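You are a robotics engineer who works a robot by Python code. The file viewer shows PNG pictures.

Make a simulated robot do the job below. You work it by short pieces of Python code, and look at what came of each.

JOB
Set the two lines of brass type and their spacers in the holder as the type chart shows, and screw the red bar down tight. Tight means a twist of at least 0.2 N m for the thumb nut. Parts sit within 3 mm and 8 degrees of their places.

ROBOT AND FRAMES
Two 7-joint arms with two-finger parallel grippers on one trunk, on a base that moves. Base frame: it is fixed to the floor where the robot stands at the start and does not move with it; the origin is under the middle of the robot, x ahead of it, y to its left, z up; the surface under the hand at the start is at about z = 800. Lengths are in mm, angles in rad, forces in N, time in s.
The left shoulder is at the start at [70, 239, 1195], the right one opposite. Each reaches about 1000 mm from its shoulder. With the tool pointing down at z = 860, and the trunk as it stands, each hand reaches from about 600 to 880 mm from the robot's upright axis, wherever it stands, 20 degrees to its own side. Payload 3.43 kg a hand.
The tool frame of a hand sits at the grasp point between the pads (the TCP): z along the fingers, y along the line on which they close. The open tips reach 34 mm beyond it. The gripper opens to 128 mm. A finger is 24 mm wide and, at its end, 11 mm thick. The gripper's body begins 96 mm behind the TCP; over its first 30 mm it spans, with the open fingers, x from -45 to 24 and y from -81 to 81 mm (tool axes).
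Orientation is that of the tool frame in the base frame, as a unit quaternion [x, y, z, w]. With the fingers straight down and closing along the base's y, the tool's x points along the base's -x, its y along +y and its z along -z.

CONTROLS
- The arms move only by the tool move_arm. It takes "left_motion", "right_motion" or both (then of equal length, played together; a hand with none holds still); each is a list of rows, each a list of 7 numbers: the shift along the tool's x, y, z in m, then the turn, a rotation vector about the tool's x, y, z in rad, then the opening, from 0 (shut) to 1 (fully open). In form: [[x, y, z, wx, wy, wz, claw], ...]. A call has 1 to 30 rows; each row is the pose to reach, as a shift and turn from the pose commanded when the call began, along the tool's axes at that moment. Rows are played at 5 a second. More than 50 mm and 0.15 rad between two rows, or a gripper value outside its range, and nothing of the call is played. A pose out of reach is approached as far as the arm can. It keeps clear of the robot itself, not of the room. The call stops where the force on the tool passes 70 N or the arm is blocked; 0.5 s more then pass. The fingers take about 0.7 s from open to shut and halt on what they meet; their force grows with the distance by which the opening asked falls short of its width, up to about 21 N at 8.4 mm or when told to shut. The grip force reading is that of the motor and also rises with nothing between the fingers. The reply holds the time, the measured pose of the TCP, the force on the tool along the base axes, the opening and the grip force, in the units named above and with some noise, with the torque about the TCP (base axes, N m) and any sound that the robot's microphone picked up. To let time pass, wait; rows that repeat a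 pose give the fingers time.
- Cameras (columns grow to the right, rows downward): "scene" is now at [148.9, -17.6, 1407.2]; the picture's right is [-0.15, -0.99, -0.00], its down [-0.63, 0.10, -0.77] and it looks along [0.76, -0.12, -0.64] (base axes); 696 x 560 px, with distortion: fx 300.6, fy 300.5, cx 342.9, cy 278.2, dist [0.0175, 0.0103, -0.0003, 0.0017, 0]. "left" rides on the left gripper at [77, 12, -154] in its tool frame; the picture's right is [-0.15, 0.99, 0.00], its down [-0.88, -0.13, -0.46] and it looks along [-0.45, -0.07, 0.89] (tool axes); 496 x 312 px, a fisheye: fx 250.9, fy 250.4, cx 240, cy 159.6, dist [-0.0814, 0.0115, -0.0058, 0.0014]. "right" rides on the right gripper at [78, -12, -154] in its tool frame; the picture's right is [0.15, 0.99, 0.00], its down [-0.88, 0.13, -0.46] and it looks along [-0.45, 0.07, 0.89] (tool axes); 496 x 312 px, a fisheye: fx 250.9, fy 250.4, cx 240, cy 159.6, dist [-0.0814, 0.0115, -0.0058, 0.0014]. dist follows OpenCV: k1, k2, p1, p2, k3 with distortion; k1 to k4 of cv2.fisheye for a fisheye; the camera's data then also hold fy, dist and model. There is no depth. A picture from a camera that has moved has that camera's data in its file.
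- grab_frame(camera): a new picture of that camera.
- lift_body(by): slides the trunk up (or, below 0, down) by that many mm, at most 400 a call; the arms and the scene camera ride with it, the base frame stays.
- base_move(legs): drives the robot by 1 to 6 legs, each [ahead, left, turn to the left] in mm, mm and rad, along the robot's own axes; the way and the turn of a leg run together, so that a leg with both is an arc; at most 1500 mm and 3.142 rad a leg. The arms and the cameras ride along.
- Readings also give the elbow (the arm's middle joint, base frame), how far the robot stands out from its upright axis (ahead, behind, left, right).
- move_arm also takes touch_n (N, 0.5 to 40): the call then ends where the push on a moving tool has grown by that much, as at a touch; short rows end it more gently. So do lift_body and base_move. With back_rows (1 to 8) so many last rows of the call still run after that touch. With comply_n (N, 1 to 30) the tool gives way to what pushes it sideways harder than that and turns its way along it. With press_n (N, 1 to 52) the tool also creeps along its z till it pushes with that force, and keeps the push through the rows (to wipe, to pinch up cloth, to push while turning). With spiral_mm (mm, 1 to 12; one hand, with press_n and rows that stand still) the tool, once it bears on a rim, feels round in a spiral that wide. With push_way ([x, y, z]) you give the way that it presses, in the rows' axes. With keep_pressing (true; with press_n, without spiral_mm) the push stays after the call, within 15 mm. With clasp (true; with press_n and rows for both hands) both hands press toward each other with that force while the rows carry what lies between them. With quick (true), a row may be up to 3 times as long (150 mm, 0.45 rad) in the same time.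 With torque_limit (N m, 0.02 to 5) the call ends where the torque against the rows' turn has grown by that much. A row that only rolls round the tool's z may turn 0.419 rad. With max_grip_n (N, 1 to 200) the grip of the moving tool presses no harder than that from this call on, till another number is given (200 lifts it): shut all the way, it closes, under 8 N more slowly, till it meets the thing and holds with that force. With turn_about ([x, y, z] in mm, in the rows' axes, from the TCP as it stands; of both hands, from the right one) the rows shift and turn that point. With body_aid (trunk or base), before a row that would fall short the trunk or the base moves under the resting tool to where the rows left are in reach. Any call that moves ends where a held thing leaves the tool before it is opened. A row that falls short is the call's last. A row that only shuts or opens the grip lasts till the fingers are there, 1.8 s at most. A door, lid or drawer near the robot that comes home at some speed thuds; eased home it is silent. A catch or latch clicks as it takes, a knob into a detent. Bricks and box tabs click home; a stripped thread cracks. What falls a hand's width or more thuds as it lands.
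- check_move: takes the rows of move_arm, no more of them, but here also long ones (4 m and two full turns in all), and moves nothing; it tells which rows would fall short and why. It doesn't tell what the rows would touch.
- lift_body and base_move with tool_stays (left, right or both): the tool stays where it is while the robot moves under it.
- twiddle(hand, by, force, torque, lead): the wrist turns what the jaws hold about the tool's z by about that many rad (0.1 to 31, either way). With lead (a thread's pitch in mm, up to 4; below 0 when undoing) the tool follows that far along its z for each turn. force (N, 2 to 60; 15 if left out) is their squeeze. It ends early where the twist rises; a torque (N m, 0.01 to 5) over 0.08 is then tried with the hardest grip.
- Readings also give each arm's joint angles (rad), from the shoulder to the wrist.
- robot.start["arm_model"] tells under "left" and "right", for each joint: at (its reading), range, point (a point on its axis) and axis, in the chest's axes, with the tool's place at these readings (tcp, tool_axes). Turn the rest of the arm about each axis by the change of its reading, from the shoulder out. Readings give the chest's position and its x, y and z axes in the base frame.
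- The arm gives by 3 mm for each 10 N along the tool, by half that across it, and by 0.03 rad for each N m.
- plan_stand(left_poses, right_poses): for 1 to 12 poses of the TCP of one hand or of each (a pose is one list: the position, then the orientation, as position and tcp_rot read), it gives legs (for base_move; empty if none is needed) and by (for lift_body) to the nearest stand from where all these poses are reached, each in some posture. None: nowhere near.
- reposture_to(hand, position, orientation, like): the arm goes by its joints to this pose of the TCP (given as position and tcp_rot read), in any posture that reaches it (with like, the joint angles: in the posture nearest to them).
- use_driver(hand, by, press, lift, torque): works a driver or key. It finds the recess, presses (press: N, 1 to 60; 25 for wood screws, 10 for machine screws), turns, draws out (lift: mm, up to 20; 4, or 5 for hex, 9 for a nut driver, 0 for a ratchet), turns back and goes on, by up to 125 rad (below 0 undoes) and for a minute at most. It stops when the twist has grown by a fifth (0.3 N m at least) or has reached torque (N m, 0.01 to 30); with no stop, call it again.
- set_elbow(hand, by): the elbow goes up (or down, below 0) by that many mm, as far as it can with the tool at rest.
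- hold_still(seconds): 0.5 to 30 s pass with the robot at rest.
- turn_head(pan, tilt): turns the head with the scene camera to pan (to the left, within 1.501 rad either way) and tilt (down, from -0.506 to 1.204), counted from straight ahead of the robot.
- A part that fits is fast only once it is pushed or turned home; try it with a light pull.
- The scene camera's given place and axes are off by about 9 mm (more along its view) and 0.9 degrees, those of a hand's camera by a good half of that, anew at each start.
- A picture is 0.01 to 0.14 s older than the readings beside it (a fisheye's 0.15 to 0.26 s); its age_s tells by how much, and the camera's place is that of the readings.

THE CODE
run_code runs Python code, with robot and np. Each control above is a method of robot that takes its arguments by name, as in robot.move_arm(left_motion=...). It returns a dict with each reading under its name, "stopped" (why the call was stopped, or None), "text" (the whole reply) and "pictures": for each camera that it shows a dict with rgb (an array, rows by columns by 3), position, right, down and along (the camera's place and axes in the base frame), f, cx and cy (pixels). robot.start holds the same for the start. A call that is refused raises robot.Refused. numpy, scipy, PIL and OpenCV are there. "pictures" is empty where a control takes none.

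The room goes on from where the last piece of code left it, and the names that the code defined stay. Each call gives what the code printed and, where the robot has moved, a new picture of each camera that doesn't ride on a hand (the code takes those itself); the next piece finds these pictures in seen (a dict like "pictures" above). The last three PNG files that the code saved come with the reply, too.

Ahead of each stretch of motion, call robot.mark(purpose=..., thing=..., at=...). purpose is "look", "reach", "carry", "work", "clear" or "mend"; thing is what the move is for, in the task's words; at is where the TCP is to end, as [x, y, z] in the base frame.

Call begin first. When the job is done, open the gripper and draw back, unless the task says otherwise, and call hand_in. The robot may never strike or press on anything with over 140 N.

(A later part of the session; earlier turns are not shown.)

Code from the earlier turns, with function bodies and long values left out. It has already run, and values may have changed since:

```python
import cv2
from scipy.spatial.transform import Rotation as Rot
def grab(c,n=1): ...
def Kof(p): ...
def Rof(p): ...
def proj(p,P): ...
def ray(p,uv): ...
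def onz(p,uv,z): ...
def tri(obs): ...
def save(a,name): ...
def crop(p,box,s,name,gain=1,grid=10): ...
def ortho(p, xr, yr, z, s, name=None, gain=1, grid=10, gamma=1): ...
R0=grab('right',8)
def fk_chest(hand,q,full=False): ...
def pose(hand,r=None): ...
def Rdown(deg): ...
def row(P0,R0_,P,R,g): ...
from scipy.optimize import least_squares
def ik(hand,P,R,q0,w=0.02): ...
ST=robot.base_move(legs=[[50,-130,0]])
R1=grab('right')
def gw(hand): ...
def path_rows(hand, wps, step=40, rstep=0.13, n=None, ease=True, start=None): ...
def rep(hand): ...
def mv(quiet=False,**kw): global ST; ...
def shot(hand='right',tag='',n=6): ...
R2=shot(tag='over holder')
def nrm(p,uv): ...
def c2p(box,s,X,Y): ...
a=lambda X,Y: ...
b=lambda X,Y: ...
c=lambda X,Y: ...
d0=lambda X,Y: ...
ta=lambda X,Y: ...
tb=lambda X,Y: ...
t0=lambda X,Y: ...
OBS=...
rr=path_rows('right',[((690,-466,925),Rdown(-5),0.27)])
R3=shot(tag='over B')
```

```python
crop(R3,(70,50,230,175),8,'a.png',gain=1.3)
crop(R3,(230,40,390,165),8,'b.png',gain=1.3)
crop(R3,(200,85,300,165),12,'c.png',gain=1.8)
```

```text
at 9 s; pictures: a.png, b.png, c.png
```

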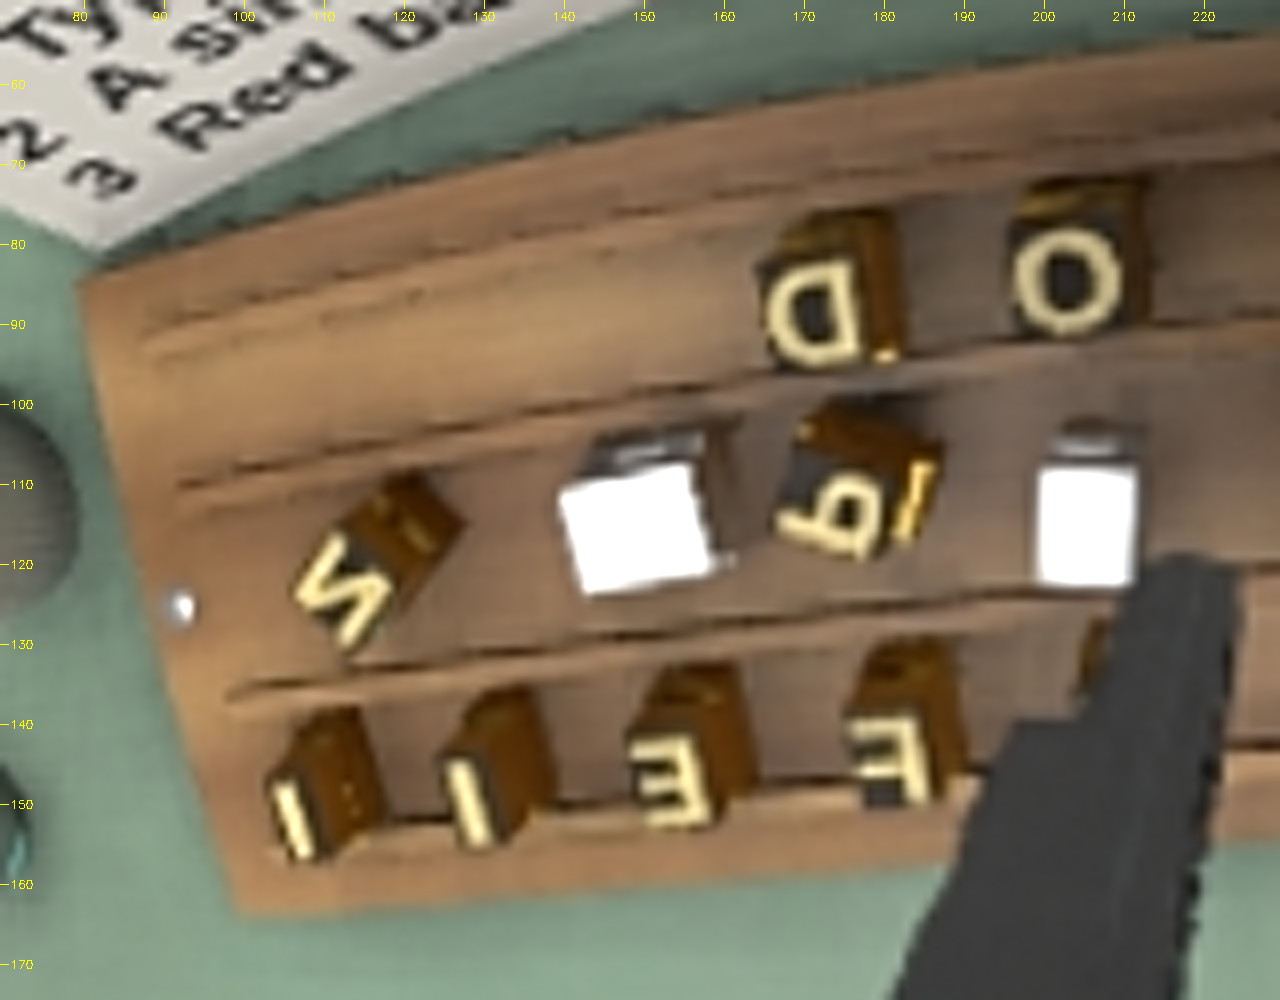

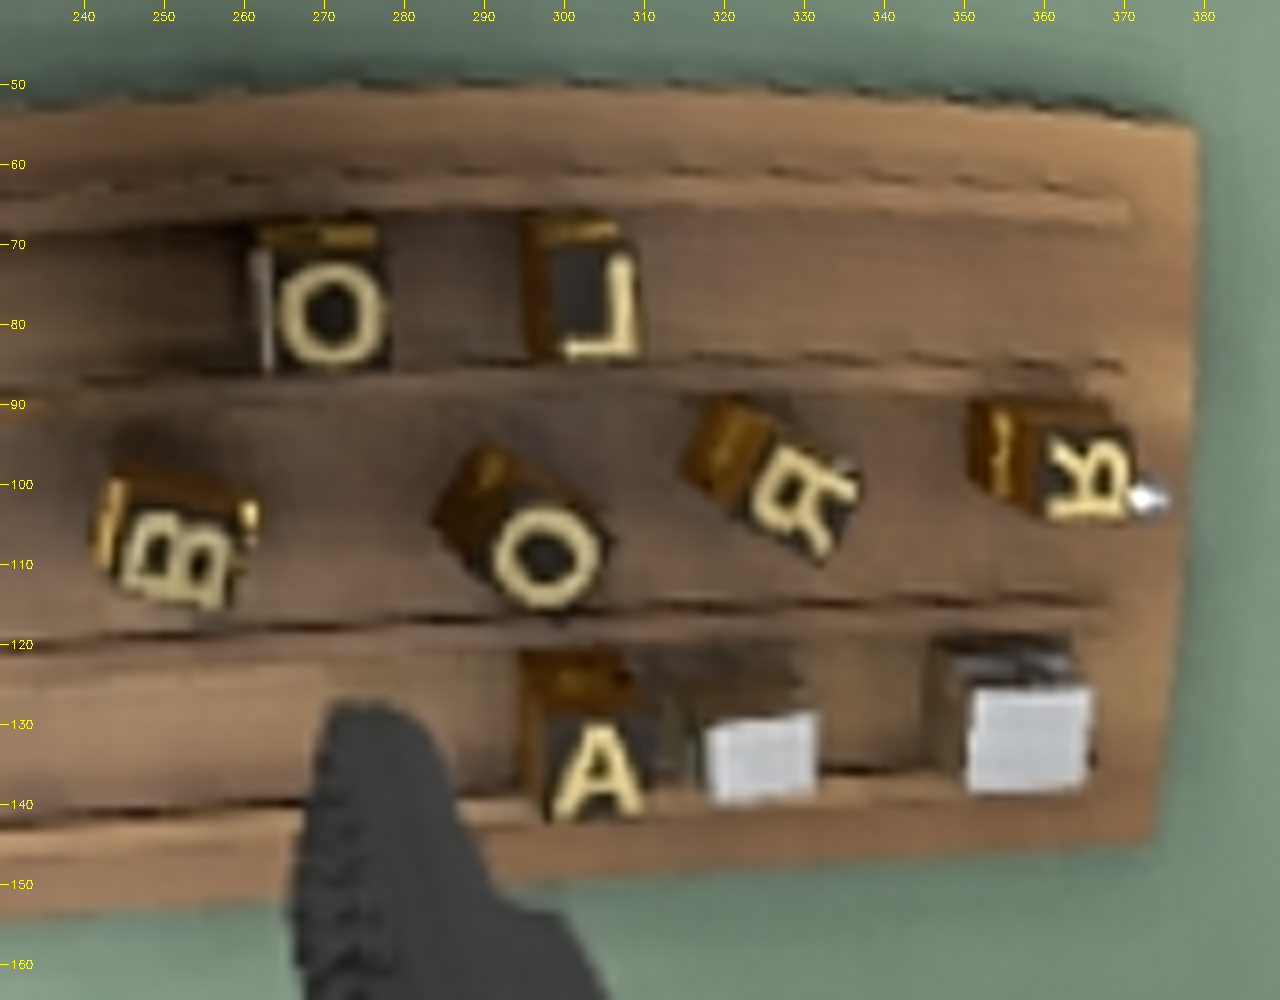

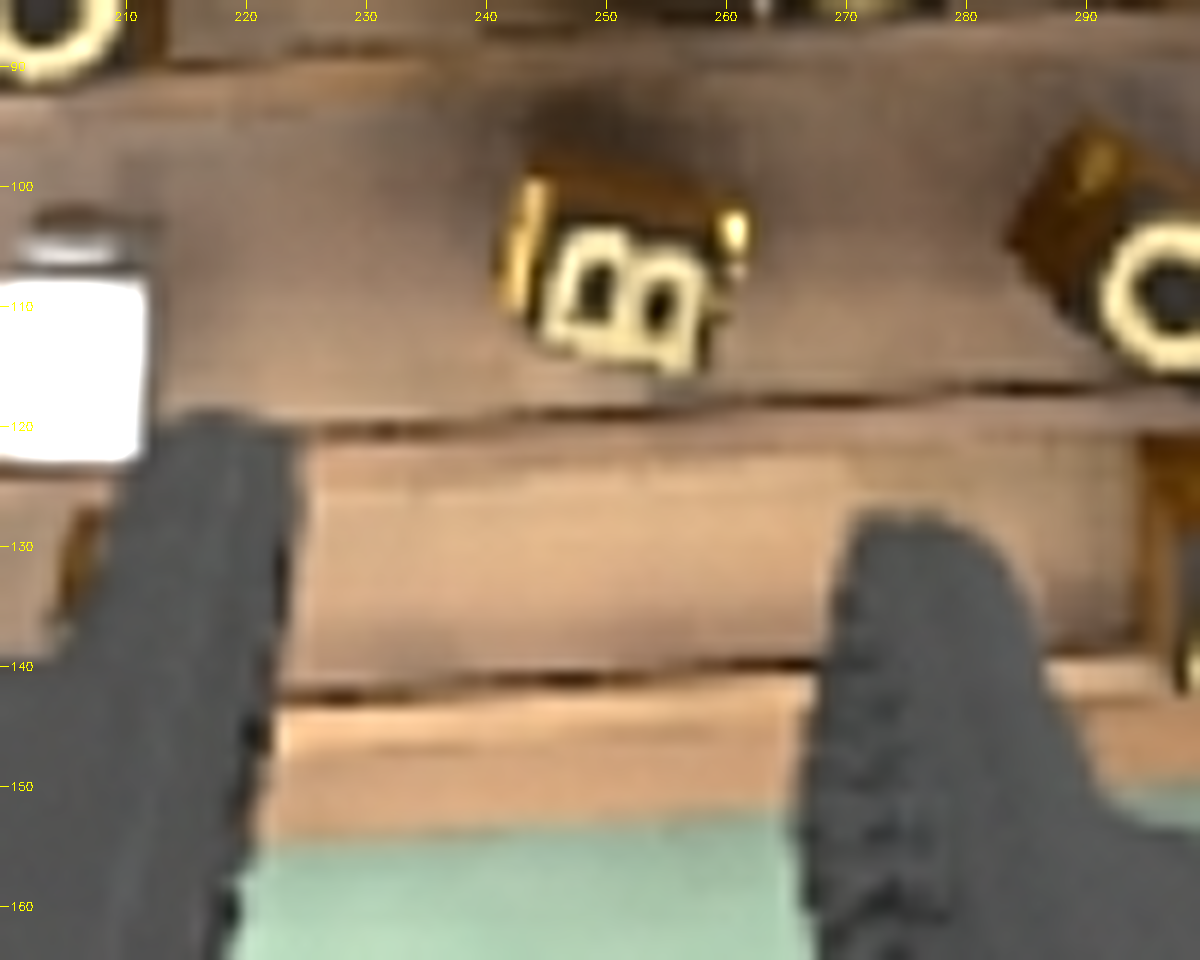

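```python
ua=lambda X,Y:c2p((70,50),8,X,Y); ub=lambda X,Y:c2p((230,40),8,X,Y)
OBS['E'].append((R3,ua(675,782)));OBS['Oa'].append((R3,ua(1067,279)));OBS['Ob'].append((R3,ub(331,314)));OBS['Oc'].append((R3,ub(545,556)))
OBS['Sw1'].append((R3,ua(636,528)));OBS['Sn2'].append((R3,ub(762,756)))
OBS['B']=[(R2,tb(627,326)),(R3,ub(178,563))]
OBS['I1']=[(R2,ta(709,116)),(R3,ua(292,820))]
OBS['I2']=[(R2,ta(689,329)),(R3,ua(470,803))]
OBS['N1']=[(R2,ta(873,345)),(R3,ua(343,592))]
OBS['D']=[(R2,ta(906,912)),(R3,ua(815,314)),(R1,c(753,779))]
OBS['R1']=[(R2,tb(457,790)),(R3,ub(805,500))]
OBS['R2']=[(R2,tb(368,992)),(R3,ub(1088,480)),(R1,c(319,742))]
OBS['scrL']=[(R2,ta(783,47)),(R3,ua(180,606)),(R0,t0(1097,274))]
OBS['scrR']=[(R2,tb(233,1010)),(R3,ub(1146,497)),(R1,c(271,696)),(R0,t0(94,254))]
OBS['tFL']=[(R2,ta(1030,168)),(R3,ua(75,285))]
OBS['tNR']=[(R3,ub(1155,843)),(R1,c(249,591)),(R0,t0(50,120))]
OBS['tNL']=[(R3,ua(236,915)),(R0,t0(1140,138))]
OBS['tFR']=[(R3,ub(1199,127)),(R1,c(267,790))]
OBS['Sw2']=[(R3,ub(1030,740)),(R1,c(327,669)),(R0,t0(138,222))]
OBS['Sn1']=[(R2,ta(695,1040)),(R3,ua(1086,525))]
GROUP={}
for k in OBS:
    if k[0] in 'hs' and k[:3] not in ('stu','scr'): GROUP[k]='holder'
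    elif k[:4]=='stud': GROUP[k]='stud'
    elif k[:3]=='scr': GROUP[k]='scr'
    elif k[0]=='t': GROUP[k]='tray'
    elif k[0]=='S': GROUP[k]='spacer'
    else: GROUP[k]='letter'
DEL={'right':np.zeros(6),'left':np.zeros(6)}
def cor(p,dl=None,dv=None):
    if dl is None: dl=DEL[p.get('hand','right')]
    R=Rof(p);q=dict(p);Rn=R@Rot.from_rotvec(dl[3:]).as_matrix();pos=p['position']+R@dl[:3]
    if dv is not None:
        pos=pos+dv[:3];Rn=Rot.from_rotvec(dv[3:]).as_matrix()@Rn
    q['position']=pos;q['right'],q['down'],q['along']=Rn.T
    return q
def bundle(OBS,GROUP,loose=(),sp=0.4,sr=0.0012,extra=None,verbose=True):
    keys=list(OBS);views=[]
    for k in keys:
        for p,uv in OBS[k]:
            if not any(p is v for v in views): views.append(p)
    vi=lambda p:[i for i,v in enumerate(views) if v is p][0]
    gs=sorted(set(GROUP.values()))
    X0=np.array([tri([(cor(p),uv) for p,uv in OBS[k]])[0] for k in keys])
    g0=[np.median([X0[i,2] for i,k in enumerate(keys) if GROUP.get(k)==g]) for g in gs]
    nv=len(views);nk=len(keys)
    per=[[(i,uv) for i,k in enumerate(keys) for p,uv in OBS[k] if p is v] for v in views]
    def unpack(x): return x[:6],x[6:6+6*nv].reshape(nv,6),x[6+6*nv:6+6*nv+3*nk].reshape(nk,3),x[6+6*nv+3*nk:]
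    def f(x,det=False):
        dl,dv,X,g=unpack(x);res=[];D=[]
        for j,v in enumerate(views):
            q=cor(v,dl,dv[j]);idx=[i for i,_ in per[j]];e=proj(q,X[idx])-np.array([uv for _,uv in per[j]]);D.append(e)
            res.append(e.ravel()/0.35)
            m=4 if any(v is l for l in loose) else 1
            res.append(dv[j]/np.r_[[sp*m]*3,[sr*m**.5]*3])
        res.append(dl/np.r_[[4]*3,[0.008]*3])
        res.append([(X[i,2]-g[gs.index(GROUP[k])])/0.1 for i,k in enumerate(keys) if k in GROUP])
        if extra: res.append(extra(dl,dict(zip(keys,X))))
        return D if det else np.concatenate(res)
    s=least_squares(f,np.r_[DEL['right'],np.zeros(6*nv),X0.ravel(),g0],loss='soft_l1',f_scale=2,x_scale='jac')
    dl,dv,X,g=unpack(s.x);C=np.linalg.inv(s.jac.T@s.jac);sd=np.sqrt(np.diag(C))
    if verbose:
        print('mount',dl[:3],np.degrees(dl[3:]),'sd',sd[:3],np.degrees(sd[3:6]))
        for j,e in enumerate(f(s.x,True)): print('view',views[j].get('tag'),dv[j,:3],np.degrees(dv[j,3:]),'rms %.2f'%np.sqrt((e**2).mean()),len(e))
        print(dict(zip(gs,np.round(g,2))),sd[-len(gs):])
    return dl,dict(zip(keys,X)),dict(zip(gs,g))
dl,PT,GZ=bundle(OBS,GROUP,loose=(R0,))
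for k,v in PT.items(): print(k,v)
```

```text
mount [-0.16  1.88  0.85] [-0.32 -0.87  0.14] sd [1.09 2.11 3.65] [0.11 0.15 0.3 ]
view over holder [0.22 0.06 0.07] [ 0.01 -0.02  0.  ] rms 0.14 30
view None [ 0.47 -0.08  0.76] [ 0.08 -0.08 -0.02] rms 0.27 24
view None [-0.11 -0.14 -0.  ] [-0.02  0.02 -0.04] rms 0.19 25
view over B [-0.13  0.08 -0.12] [0.02 0.01 0.03] rms 0.14 21
{'holder': np.float64(825.64), 'letter': np.float64(831.85), 'scr': np.float64(807.94), 'spacer': np.float64(828.03), 'stud': np.float64(847.38), 'tray': np.float64(809.02)} [4.28 4.21 4.25 4.22 4.33 4.25]
hNL [ 449.4  -379.72  825.64]
hFL [ 532.64 -368.75  825.63]
hNR [ 475.73 -575.54  825.64]
hFR [ 557.18 -565.12  825.64]
s2NL [ 467.74 -417.51  825.64]
s2FL [ 489.28 -414.57  825.63]
s1NL [ 502.19 -413.19  825.64]
s1FL [ 523.58 -410.29  825.64]
s2NR [ 483.78 -534.43  825.64]
s2FR [ 504.46 -531.51  825.64]
s1NR [ 518.21 -529.98  825.63]
s1FR [ 539.37 -527.7   825.64]
studL [ 493.66 -393.55  847.38]
studR [ 513.87 -551.42  847.38]
N2 [ 658.13 -435.5   831.85]
E [ 649.6  -368.81  831.85]
Oa [ 721.25 -427.16  831.84]
Ob [ 730.16 -494.41  831.86]
Oc [ 700.46 -524.76  831.85]
Sw1 [ 686.35 -365.29  828.02]
Sn2 [ 673.28 -561.03  828.02]
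B [ 696.31 -477.23  831.86]
I1 [ 640.94 -300.65  831.84]
I2 [ 644.96 -334.59  831.84]
N1 [ 678.78 -317.38  831.85]
D [ 717.01 -394.26  831.85]
R1 [ 711.81 -559.7   831.85]
R2 [ 720.36 -603.06  831.85]
scrL [ 668.35 -268.1   807.94]
scrR [ 714.84 -628.62  807.94]
tFL [ 726.44 -253.13  809.03]
tNR [ 657.16 -643.06  809.02]
tNL [ 609.69 -268.16  809.01]
tFR [ 775.21 -628.28  809.02]
Sw2 [ 679.75 -603.63  828.04]
Sn1 [ 687.32 -429.1   828.02]
at 9 s; pictures: none, as the robot has not moved
```

```python
DEL['right']=dl.copy()
# nominal mount from the readings
def mount_from(p,P,R): return R.T@(p['position']-P),R.T@Rof(p)
ms=[mount_from(R0,*pose('right',robot.start)),mount_from(R2,*pose('right',R2['st'])),mount_from(R3,*pose('right',R3['st']))]
for m in ms: print(m[0],np.round(m[1].T,4).tolist())
MNT={'right':(np.mean([m[0] for m in ms],0),Rot.from_matrix([m[1] for m in ms]).mean().as_matrix())}
def toolcam(p,dl=None):
    q=dict(p);t,R=MNT[p.get('hand','right')];q['position']=t;q['right'],q['down'],q['along']=R.T
    return cor(q,dl)
def draw(img,box,s,uv,col=(255,0,0),closed=False):
    pts=((np.array(uv)-box[:2]+.5)*s*16).astype(np.int32)
    cv2.polylines(img,[pts.reshape(-1,1,2)],closed,col,1,cv2.LINE_AA,4)
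def seg(a,b,n=12): return np.linspace(np.array(a,float),np.array(b,float),n)
def fingers(img,box,s,q,w):
    for sg in (-1,1):
        y=sg*w/2
        for A,B in [((12,y,-40),(12,y,34)),((12,y,34),(-12,y,34)),((-12,y,34),(-12,y,-40)),((12,y,34),(12,y+sg*11,34)),((12,y+sg*11,34),(12,y+sg*11,10))]:
            draw(img,np.array(box),s,proj(q,seg(A,B)))
ims=[]
for p,w,box in [(R0,128,(120,100,200,190)),(R0,128,(300,120,380,210))]:
    im=crop(p,box,8,None,gain=2);fingers(im,box,8,toolcam(p),w);ims.append(im)
save(np.hstack(ims),'a.png')
box=(180,105,310,215);im=crop(R3,box,9,None,gain=2);fingers(im,box,9,toolcam(R3),35.5);save(im,'b.png')
```

```text
[  77.33  -12.05 -153.22] [[0.1442, 0.9895, -0.0034], [-0.8804, 0.1267, -0.457], [-0.4518, 0.0689, 0.8895]]
[  75.47  -12.15 -152.97] [[0.1448, 0.9895, 0.0025], [-0.8802, 0.13, -0.4564], [-0.4519, 0.0639, 0.8898]]
[  77.1    -9.79 -153.37] [[0.1451, 0.9894, -0.0002], [-0.8808, 0.1291, -0.4555], [-0.4506, 0.0662, 0.8903]]
at 9 s; pictures: a.png, b.png
```

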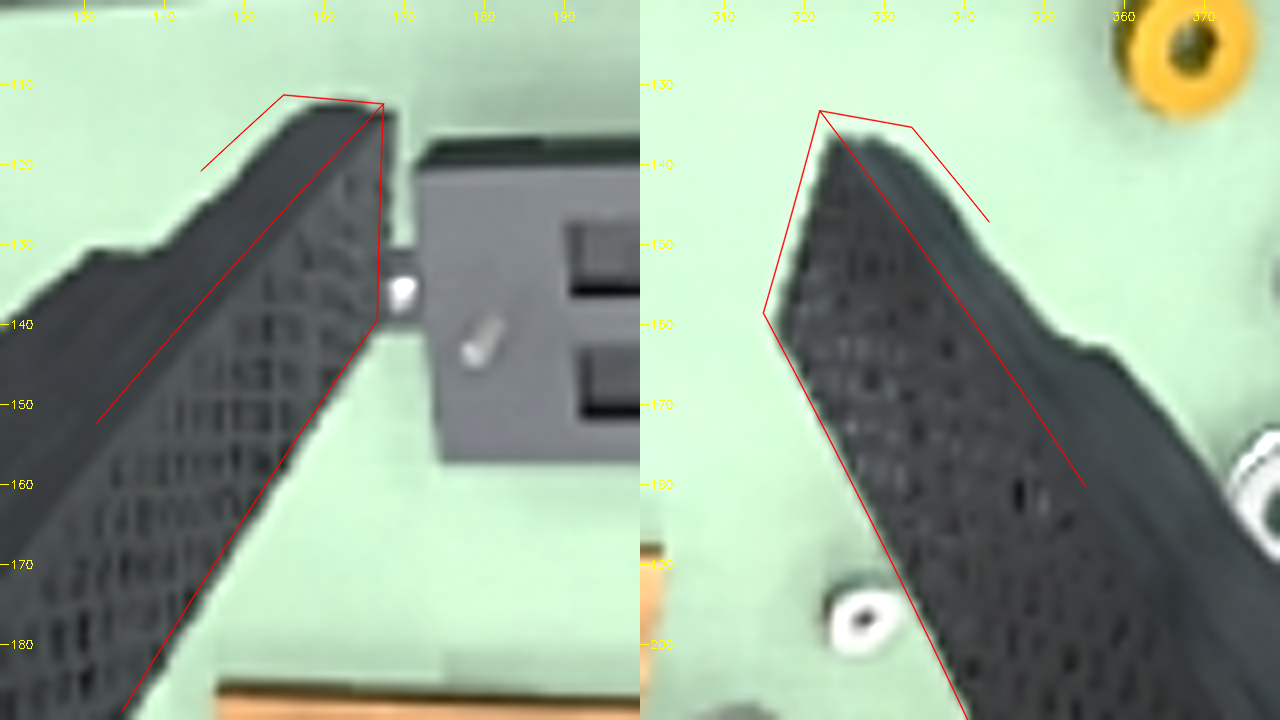

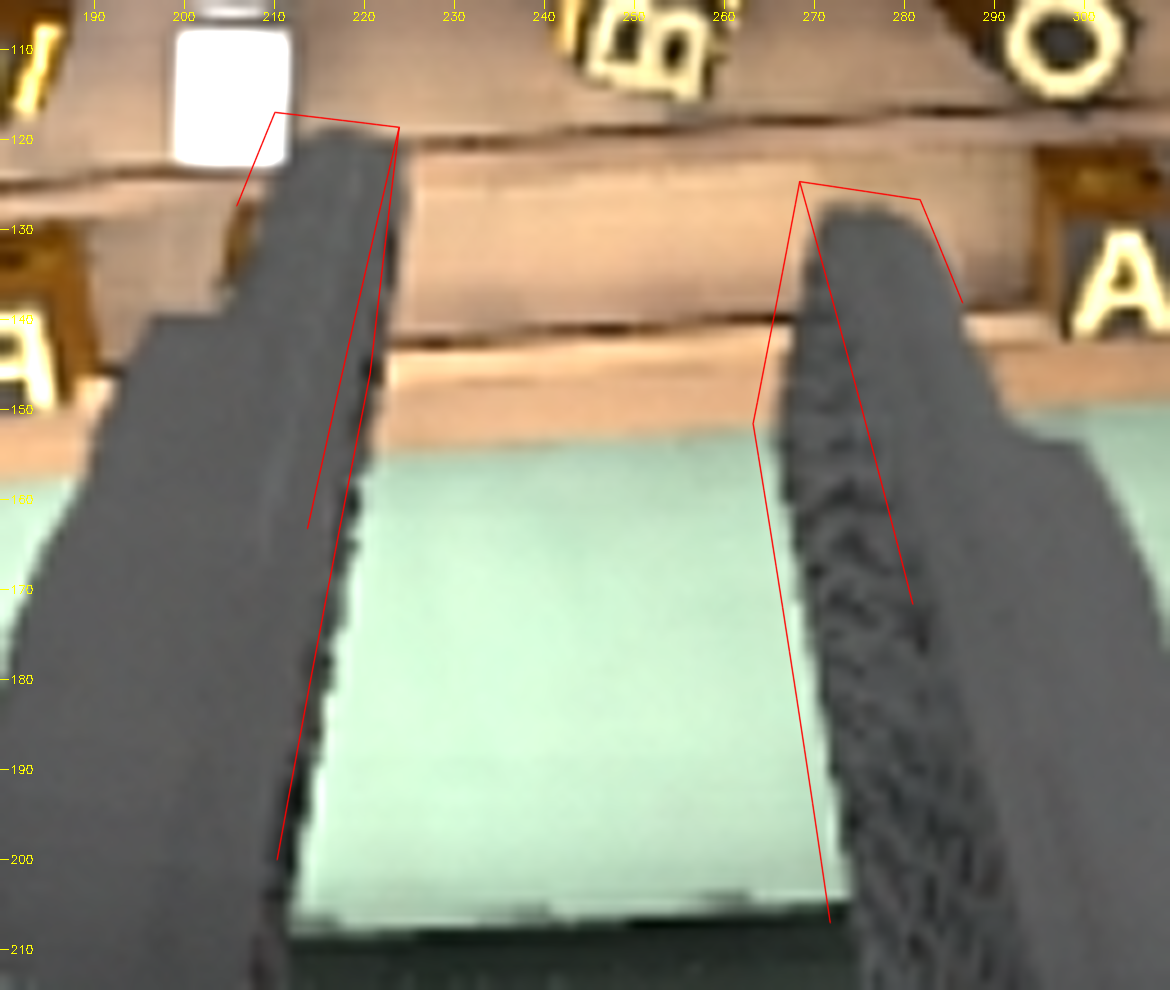

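```python
from scipy.ndimage import map_coordinates,gaussian_filter1d
def gray(p): return p['rgb']@np.array([.3,.55,.15],np.float32)
def edges(p,q,A,B,sign=0,rng=4,n=10,G=None,thr=0):
    # sub-pixel edge points near the projected 3D segment A-B
    G=gray(p) if G is None else G
    uv=proj(q,seg(A,B,n));t=np.gradient(uv,axis=0);t/=np.linalg.norm(t,axis=1)[:,None];nn=np.c_[-t[:,1],t[:,0]]
    s=np.arange(-rng-1,rng+1.01,.1);out=[]
    for u,ti,ni in zip(uv,t,nn):
        pr=np.mean([map_coordinates(G,[u[1]+s*ni[1]+k*ti[1],u[0]+s*ni[0]+k*ti[0]],order=1,mode='nearest') for k in (-1,-.5,0,.5,1)],0)
        g=gaussian_filter1d(pr,6,order=1)*10;g=np.abs(g) if sign==0 else g*sign
        i=np.argmax(g[10:-10])+10
        if g[i]>thr and 10<i<len(s)-11: out.append(u+s[i]*ni)
    return np.array(out).reshape(-1,2)
def linedist(q,uv,A,B):
    # signed distance in px of pixel rays from a 3D line
    nrm_=np.cross(np.array(A,float)-q['position'],np.array(B,float)-q['position']);nrm_/=np.linalg.norm(nrm_)
    return ray(q,uv)@nrm_*q['f']
MNT['right']=(np.array([77.5,-11.8,-153.7]),np.array(Rot.from_matrix([m[1] for m in ms]).mean().as_matrix()))
FE=[]
def addF(p,w,kind,sg,a,b):
    y=sg*w/2
    A,B={'tip':((a,y,34),(b,y,34)),'back':((-12,y,a),(-12,y,b))}[kind]
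    e=edges(p,toolcam(p),A,B,rng=4.5,n=8);FE.append((p,w,kind,sg,e));print(w,kind,sg,linedist(toolcam(p),e,A,B))
for p,w in [(R0,128),(R1,128),(R2,46.1),(R3,35.5)]:
    for sg in (-1,1):
        if p is not R2: addF(p,w,'tip',sg,9,-9)
        if p is not R2: addF(p,w,'back',sg,28,-5)
addF(R2,46.1,'back',-1,-2,-15);addF(R2,46.1,'back',1,-2,-15)
```

```text
128 tip -1 [-1.12 -1.02 -0.71 -0.82 -1.02 -0.92 -1.33 -1.12]
128 back -1 [-0.1  -0.1   0.1  -0.   -0.2  -0.   -0.31 -0.2 ]
128 tip 1 [-1.63 -1.53 -1.53 -1.63 -1.53 -1.53 -1.53 -1.33]
128 back 1 [-0.3  -0.71 -0.51 -0.41 -0.51 -0.61 -0.51 -0.61]
128 tip -1 [-1.22 -1.12 -1.02 -1.12 -1.33 -2.14 -2.34 -2.55]
128 back -1 [-0.    0.1  -0.    0.1  -0.1  -1.93 -1.02 -3.35]
128 tip 1 [ 4.27 -1.53 -1.63 -1.63 -1.53 -1.53 -1.33]
128 back 1 [-0.2  -0.71 -0.41 -0.41 -0.51 -0.81 -0.41 -0.41]
35.5 tip -1 [-0.7 -1.7 -1.3 -1.1 -1.3 -1.3 -0.9 -1.1]
35.5 back -1 [-0.9 -0.8 -1.3 -0.7 -1.2 -1.2 -1.2 -1.5]
35.5 tip 1 [-2.3 -1.7 -1.8 -2.2 -1.9 -1.8 -1.7 -1.8]
35.5 back 1 [-1.9  -1.7  -1.7  -2.11 -1.9  -2.   -2.   -1.8 ]
46.1 back -1 [-0.  -0.4 -0.7 -0.8 -0.7 -0.6 -1.  -1.3]
46.1 back 1 [-2.21 -2.51 -2.41 -2.21 -2.21 -2.51 -2.41 -2.21]
at 9 s; pictures: none, as the robot has not moved
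```

```python
FE=[f for f in FE if f[0] is not R1]
def fing_res(dl,X,det=False):
    q=toolcam(R0,dl);res=[]
    def rr(hw,dy):
        out=[]
        for p,w,kind,sg,e in FE:
            y=sg*(w/2+dy)
            A,B={'tip':((9,y,34),(-9,y,34)),'back':((-hw,y,28),(-hw,y,-5))}[kind]
            out.append(linedist(q,e,A,B).mean()/0.25)
        return np.r_[out,(hw-12)/0.4,dy/0.4]
    r0=rr(12,0);J=np.c_[rr(13,0)-r0,rr(12,1)-r0];s=np.linalg.lstsq(J,-r0,rcond=None)[0]
    if det: print('hw,dy',12+s[0],s[1],r0+J@s)
    return r0+J@s
dl,PT,GZ=bundle(OBS,GROUP,loose=(R0,),extra=fing_res);fing_res(dl,None,True)
DEL['right']=dl.copy()
for k,v in PT.items(): print(k,v)
def tcp(p):
    # tool pose from the camera's given pose
    t,R=MNT[p.get('hand','right')];Rt=Rof(p)@R.T;return p['position']-Rt@t,Rt
print(tcp(R3),tcp(R2)[0])
box=(180,105,310,215);im=crop(R3,box,9,None,gain=2);fingers(im,box,9,toolcam(R3),35.5);save(im,'b.png')
ortho(cor(R3),(670,730),(-520,-440),GZ['letter'],14,'a.png',grid=5,gain=1.3)
```

```text
mount [-2.17  2.24  0.61] [-0.31 -0.61 -0.41] sd [0.34 0.57 0.66] [0.1  0.09 0.14]
view over holder [ 0.54 -0.01  0.05] [-0.   -0.04  0.01] rms 0.14 30
view None [-0.7  -0.42  1.06] [ 0.06 -0.04 -0.03] rms 0.28 24
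view None [-0.17 -0.16  0.06] [-0.02  0.02 -0.05] rms 0.19 25
view over B [-0.25  0.2  -0.18] [0.04 0.03 0.02] rms 0.15 21
{'holder': np.float64(825.91), 'letter': np.float64(831.71), 'scr': np.float64(807.76), 'spacer': np.float64(827.88), 'stud': np.float64(847.67), 'tray': np.float64(808.87)} [1.12 0.96 1.1  0.99 1.34 1.08]
hw,dy 12.129900690159447 0.3981482919469099 [ 0.22  0.38  0.22  1.81 -0.61 -0.85 -0.08 -0.17  0.93 -1.56  0.32  1.  ]
hNL [ 447.5  -380.74  825.91]
hFL [ 530.65 -368.87  825.9 ]
hNR [ 475.94 -576.34  825.9 ]
hFR [ 557.33 -565.09  825.91]
s2NL [ 466.27 -418.35  825.91]
s2FL [ 487.78 -415.18  825.9 ]
s1NL [ 500.68 -413.67  825.91]
s1FL [ 522.04 -410.54  825.91]
s2NR [ 483.56 -535.14  825.91]
s2FR [ 504.21 -532.    825.9 ]
s1NR [ 517.95 -530.32  825.9 ]
s1FR [ 539.12 -527.84  825.91]
studL [ 491.93 -394.11  847.67]
studR [ 513.82 -551.81  847.67]
N2 [ 657.19 -434.33  831.71]
E [ 647.94 -367.62  831.71]
Oa [ 720.35 -425.32  831.7 ]
Ob [ 729.98 -492.59  831.72]
Oc [ 700.55 -523.3   831.72]
Sw1 [ 684.72 -363.7   827.87]
Sn2 [ 673.71 -559.9   827.88]
B [ 695.9  -475.75  831.72]
I1 [ 638.54 -299.39  831.7 ]
I2 [ 642.92 -333.36  831.7 ]
N1 [ 676.63 -315.75  831.71]
D [ 715.75 -392.4   831.71]
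R1 [ 712.3  -558.19  831.72]
R2 [ 721.31 -601.5   831.71]
scrL [ 665.65 -266.51  807.76]
scrR [ 716.04 -627.14  807.76]
tFL [ 723.71 -250.85  808.88]
tNR [ 658.44 -642.15  808.87]
tNL [ 606.91 -267.22  808.86]
tFR [ 776.5  -626.14  808.86]
Sw2 [ 680.64 -602.47  827.89]
Sn1 [ 686.38 -427.62  827.87]
(array([ 690.45, -469.86,  923.9 ]), array([[ 1.  , -0.09, -0.  ],
       [-0.09, -1.  , -0.  ],
       [-0.  ,  0.  , -1.  ]])) [ 493.69 -488.9   932.28]
at 9 s; pictures: b.png, a.png
```

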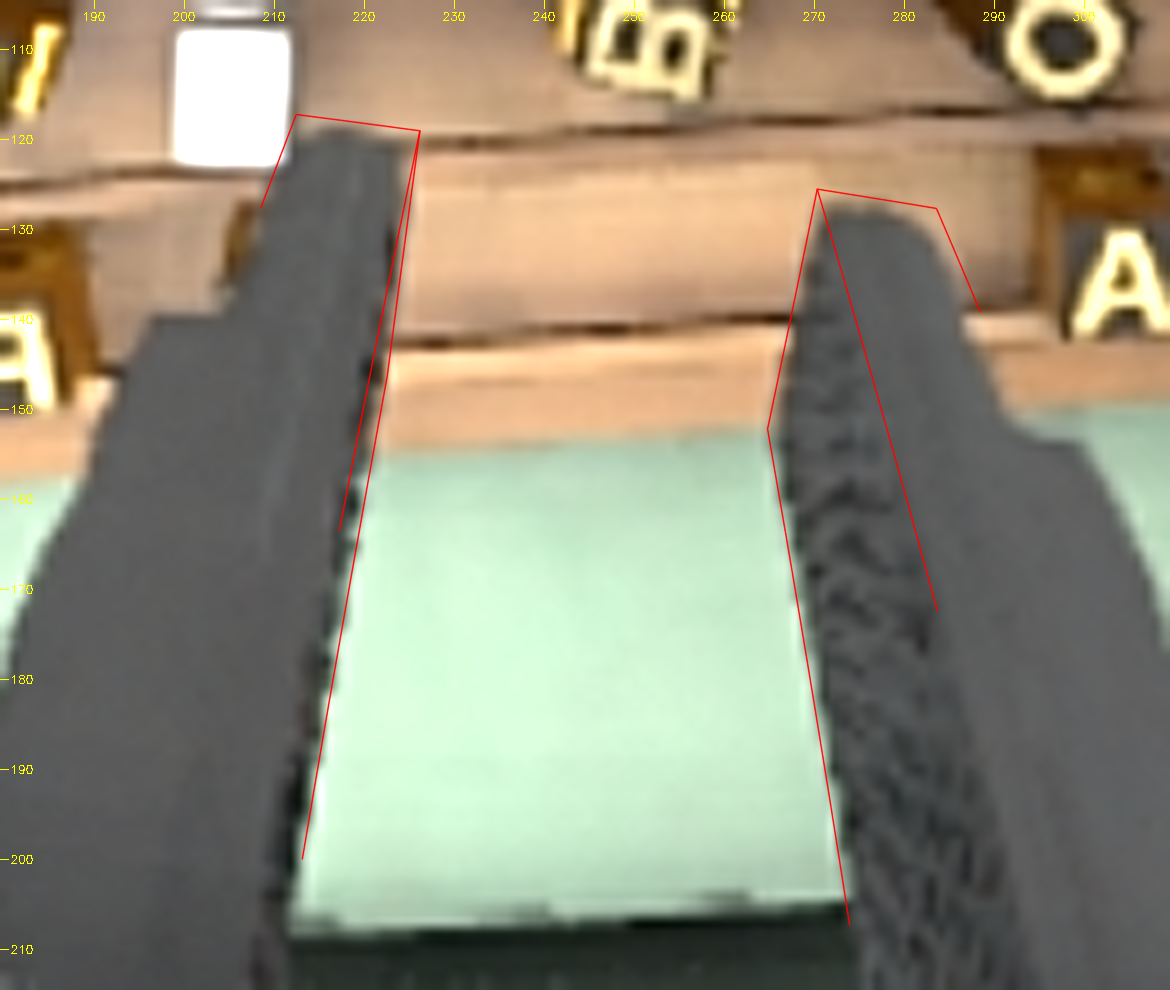

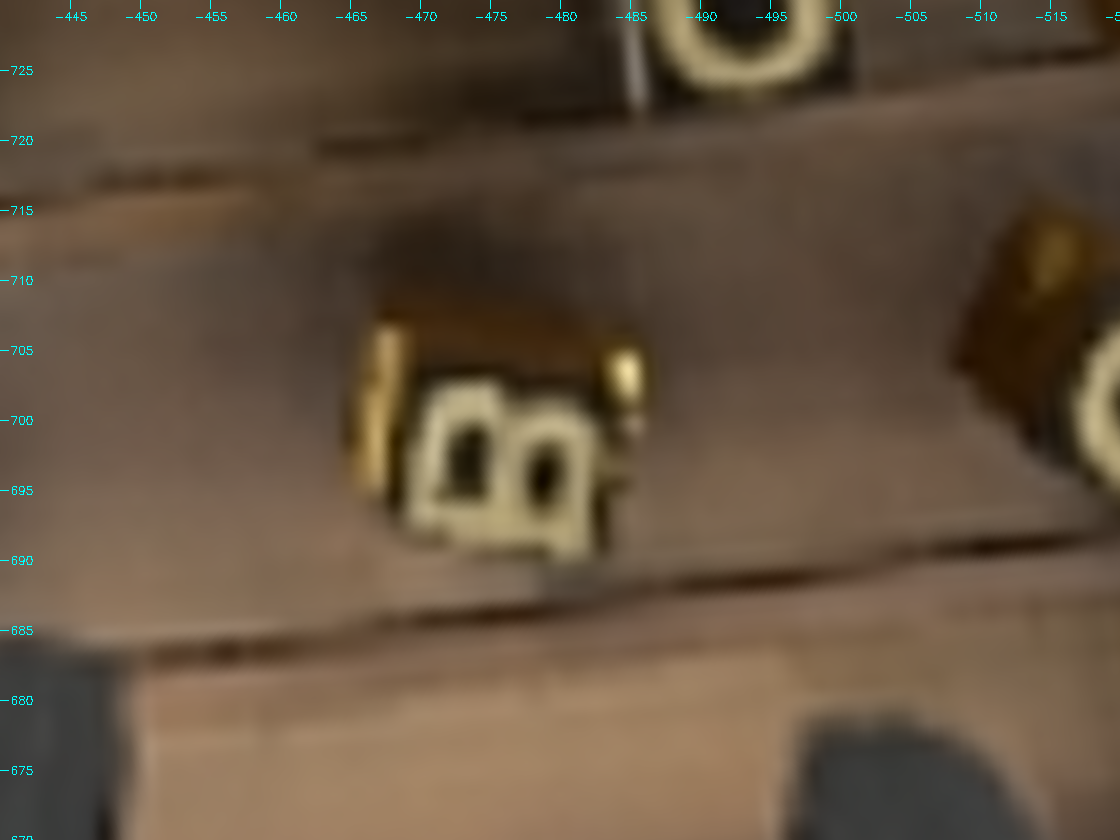

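```python
ZL,ZS,ZT,ZH=831.5,827.9,808.9,825.9
def patch(q,c,up,z,half=14,s=12,gain=1.3,n=None,hu=None):
    # view of the plane z round c, with azimuth 'up' (deg) pointing up
    a=np.radians(up);U=np.array([np.cos(a),np.sin(a),0]);Rt=np.array([np.sin(a),-np.cos(a),0])
    hu=hu or half
    t=(np.arange(int(2*half*s))+.5)/s-half;tu=(np.arange(int(2*hu*s))+.5)/s-hu
    P=np.array([c[0],c[1],z])+t[None,:,None]*Rt-tu[:,None,None]*U
    uv=proj(q,P.reshape(-1,3)).reshape(len(tu),len(t),2).astype(np.float32)
    return cv2.remap(q['rgb'].astype(np.float32),uv[...,0],uv[...,1],cv2.INTER_CUBIC)*gain
def u8(a): return np.clip(a,0,255).astype(np.uint8).copy()
def ticks(im,half,s,hu=None,label='',rect=None):
    hu=hu or half;H,W=im.shape[:2]
    for k in range(-int(half),int(half)+1):
        x=int(round((half+k)*s));L=10 if k%5==0 else 4;col=(255,0,255) if k==0 else (0,255,255)
        cv2.line(im,(x,0),(x,L),col,1);cv2.line(im,(x,H-1),(x,H-1-L),col,1)
    for k in range(-int(hu),int(hu)+1):
        y=int(round((hu+k)*s));L=10 if k%5==0 else 4;col=(255,0,255) if k==0 else (0,255,255)
        cv2.line(im,(0,y),(L,y),col,1);cv2.line(im,(W-1,y),(W-1-L,y),col,1)
    cv2.putText(im,label,(14,28),0,0.5,(255,255,255),1)
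    if rect is not None:
        w,h=rect;cv2.rectangle(im,(int((half-w/2)*s),int((hu-h/2)*s)),(int((half+w/2)*s),int((hu+h/2)*s)),(255,0,0),1)
    return im
PC={'B':[695.9,-475.75,-99,13],'Oa':[720.35,-425.3,8,15],'Ob':[730,-492.6,8,15],'Oc':[700.55,-523.3,-30,15],
'R1':[712.3,-558.2,70,14],'R2':[721.3,-601.5,-82,14],'P':[692,-393,-105,13],'I1':[638.5,-299.4,8,7],'I2':[642.9,-333.4,8,7],
'N1':[676.6,-315.75,-40,15],'N2':[657.2,-434.3,8,15],'E':[647.9,-367.6,8,12],'L':[735,-526,8,12],
'Sw1':[684.7,-363.7,8,20],'Sw2':[680.6,-602.5,8,20],'Sn1':[686.4,-427.6,0,12],'Sn2':[673.7,-559.9,98,12],'A':[671,-536,8,15],'D':[715.75,-392.4,8,14],'F':[652.5,-401,8,12]}
def sheet(q,names,name,cols=4):
    ims=[]
    for k in names:
        x,y,up,w=PC[k];ims.append(ticks(u8(patch(q,(x,y),up,ZS if k[0]=='S' else ZL)),14,12,label=k,rect=(w,16)))
    while len(ims)%cols: ims.append(np.zeros_like(ims[0]))
    save(np.vstack([np.hstack(ims[i:i+cols]) for i in range(0,len(ims),cols)]),name)
sheet(cor(R3),['B','Oa','Ob','Oc','R1','R2','P','I1','I2','N1','E','L'],'a.png')
sheet(cor(R3),['Sw1','Sw2','Sn1','Sn2','A','D','F'],'b.png')
sheet(cor(R2),['B','Oa','Ob','Oc','R1','R2','P','I1','I2','N1','E','N2'],'c.png')
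```

```text
at 9 s; pictures: a.png, b.png, c.png
```

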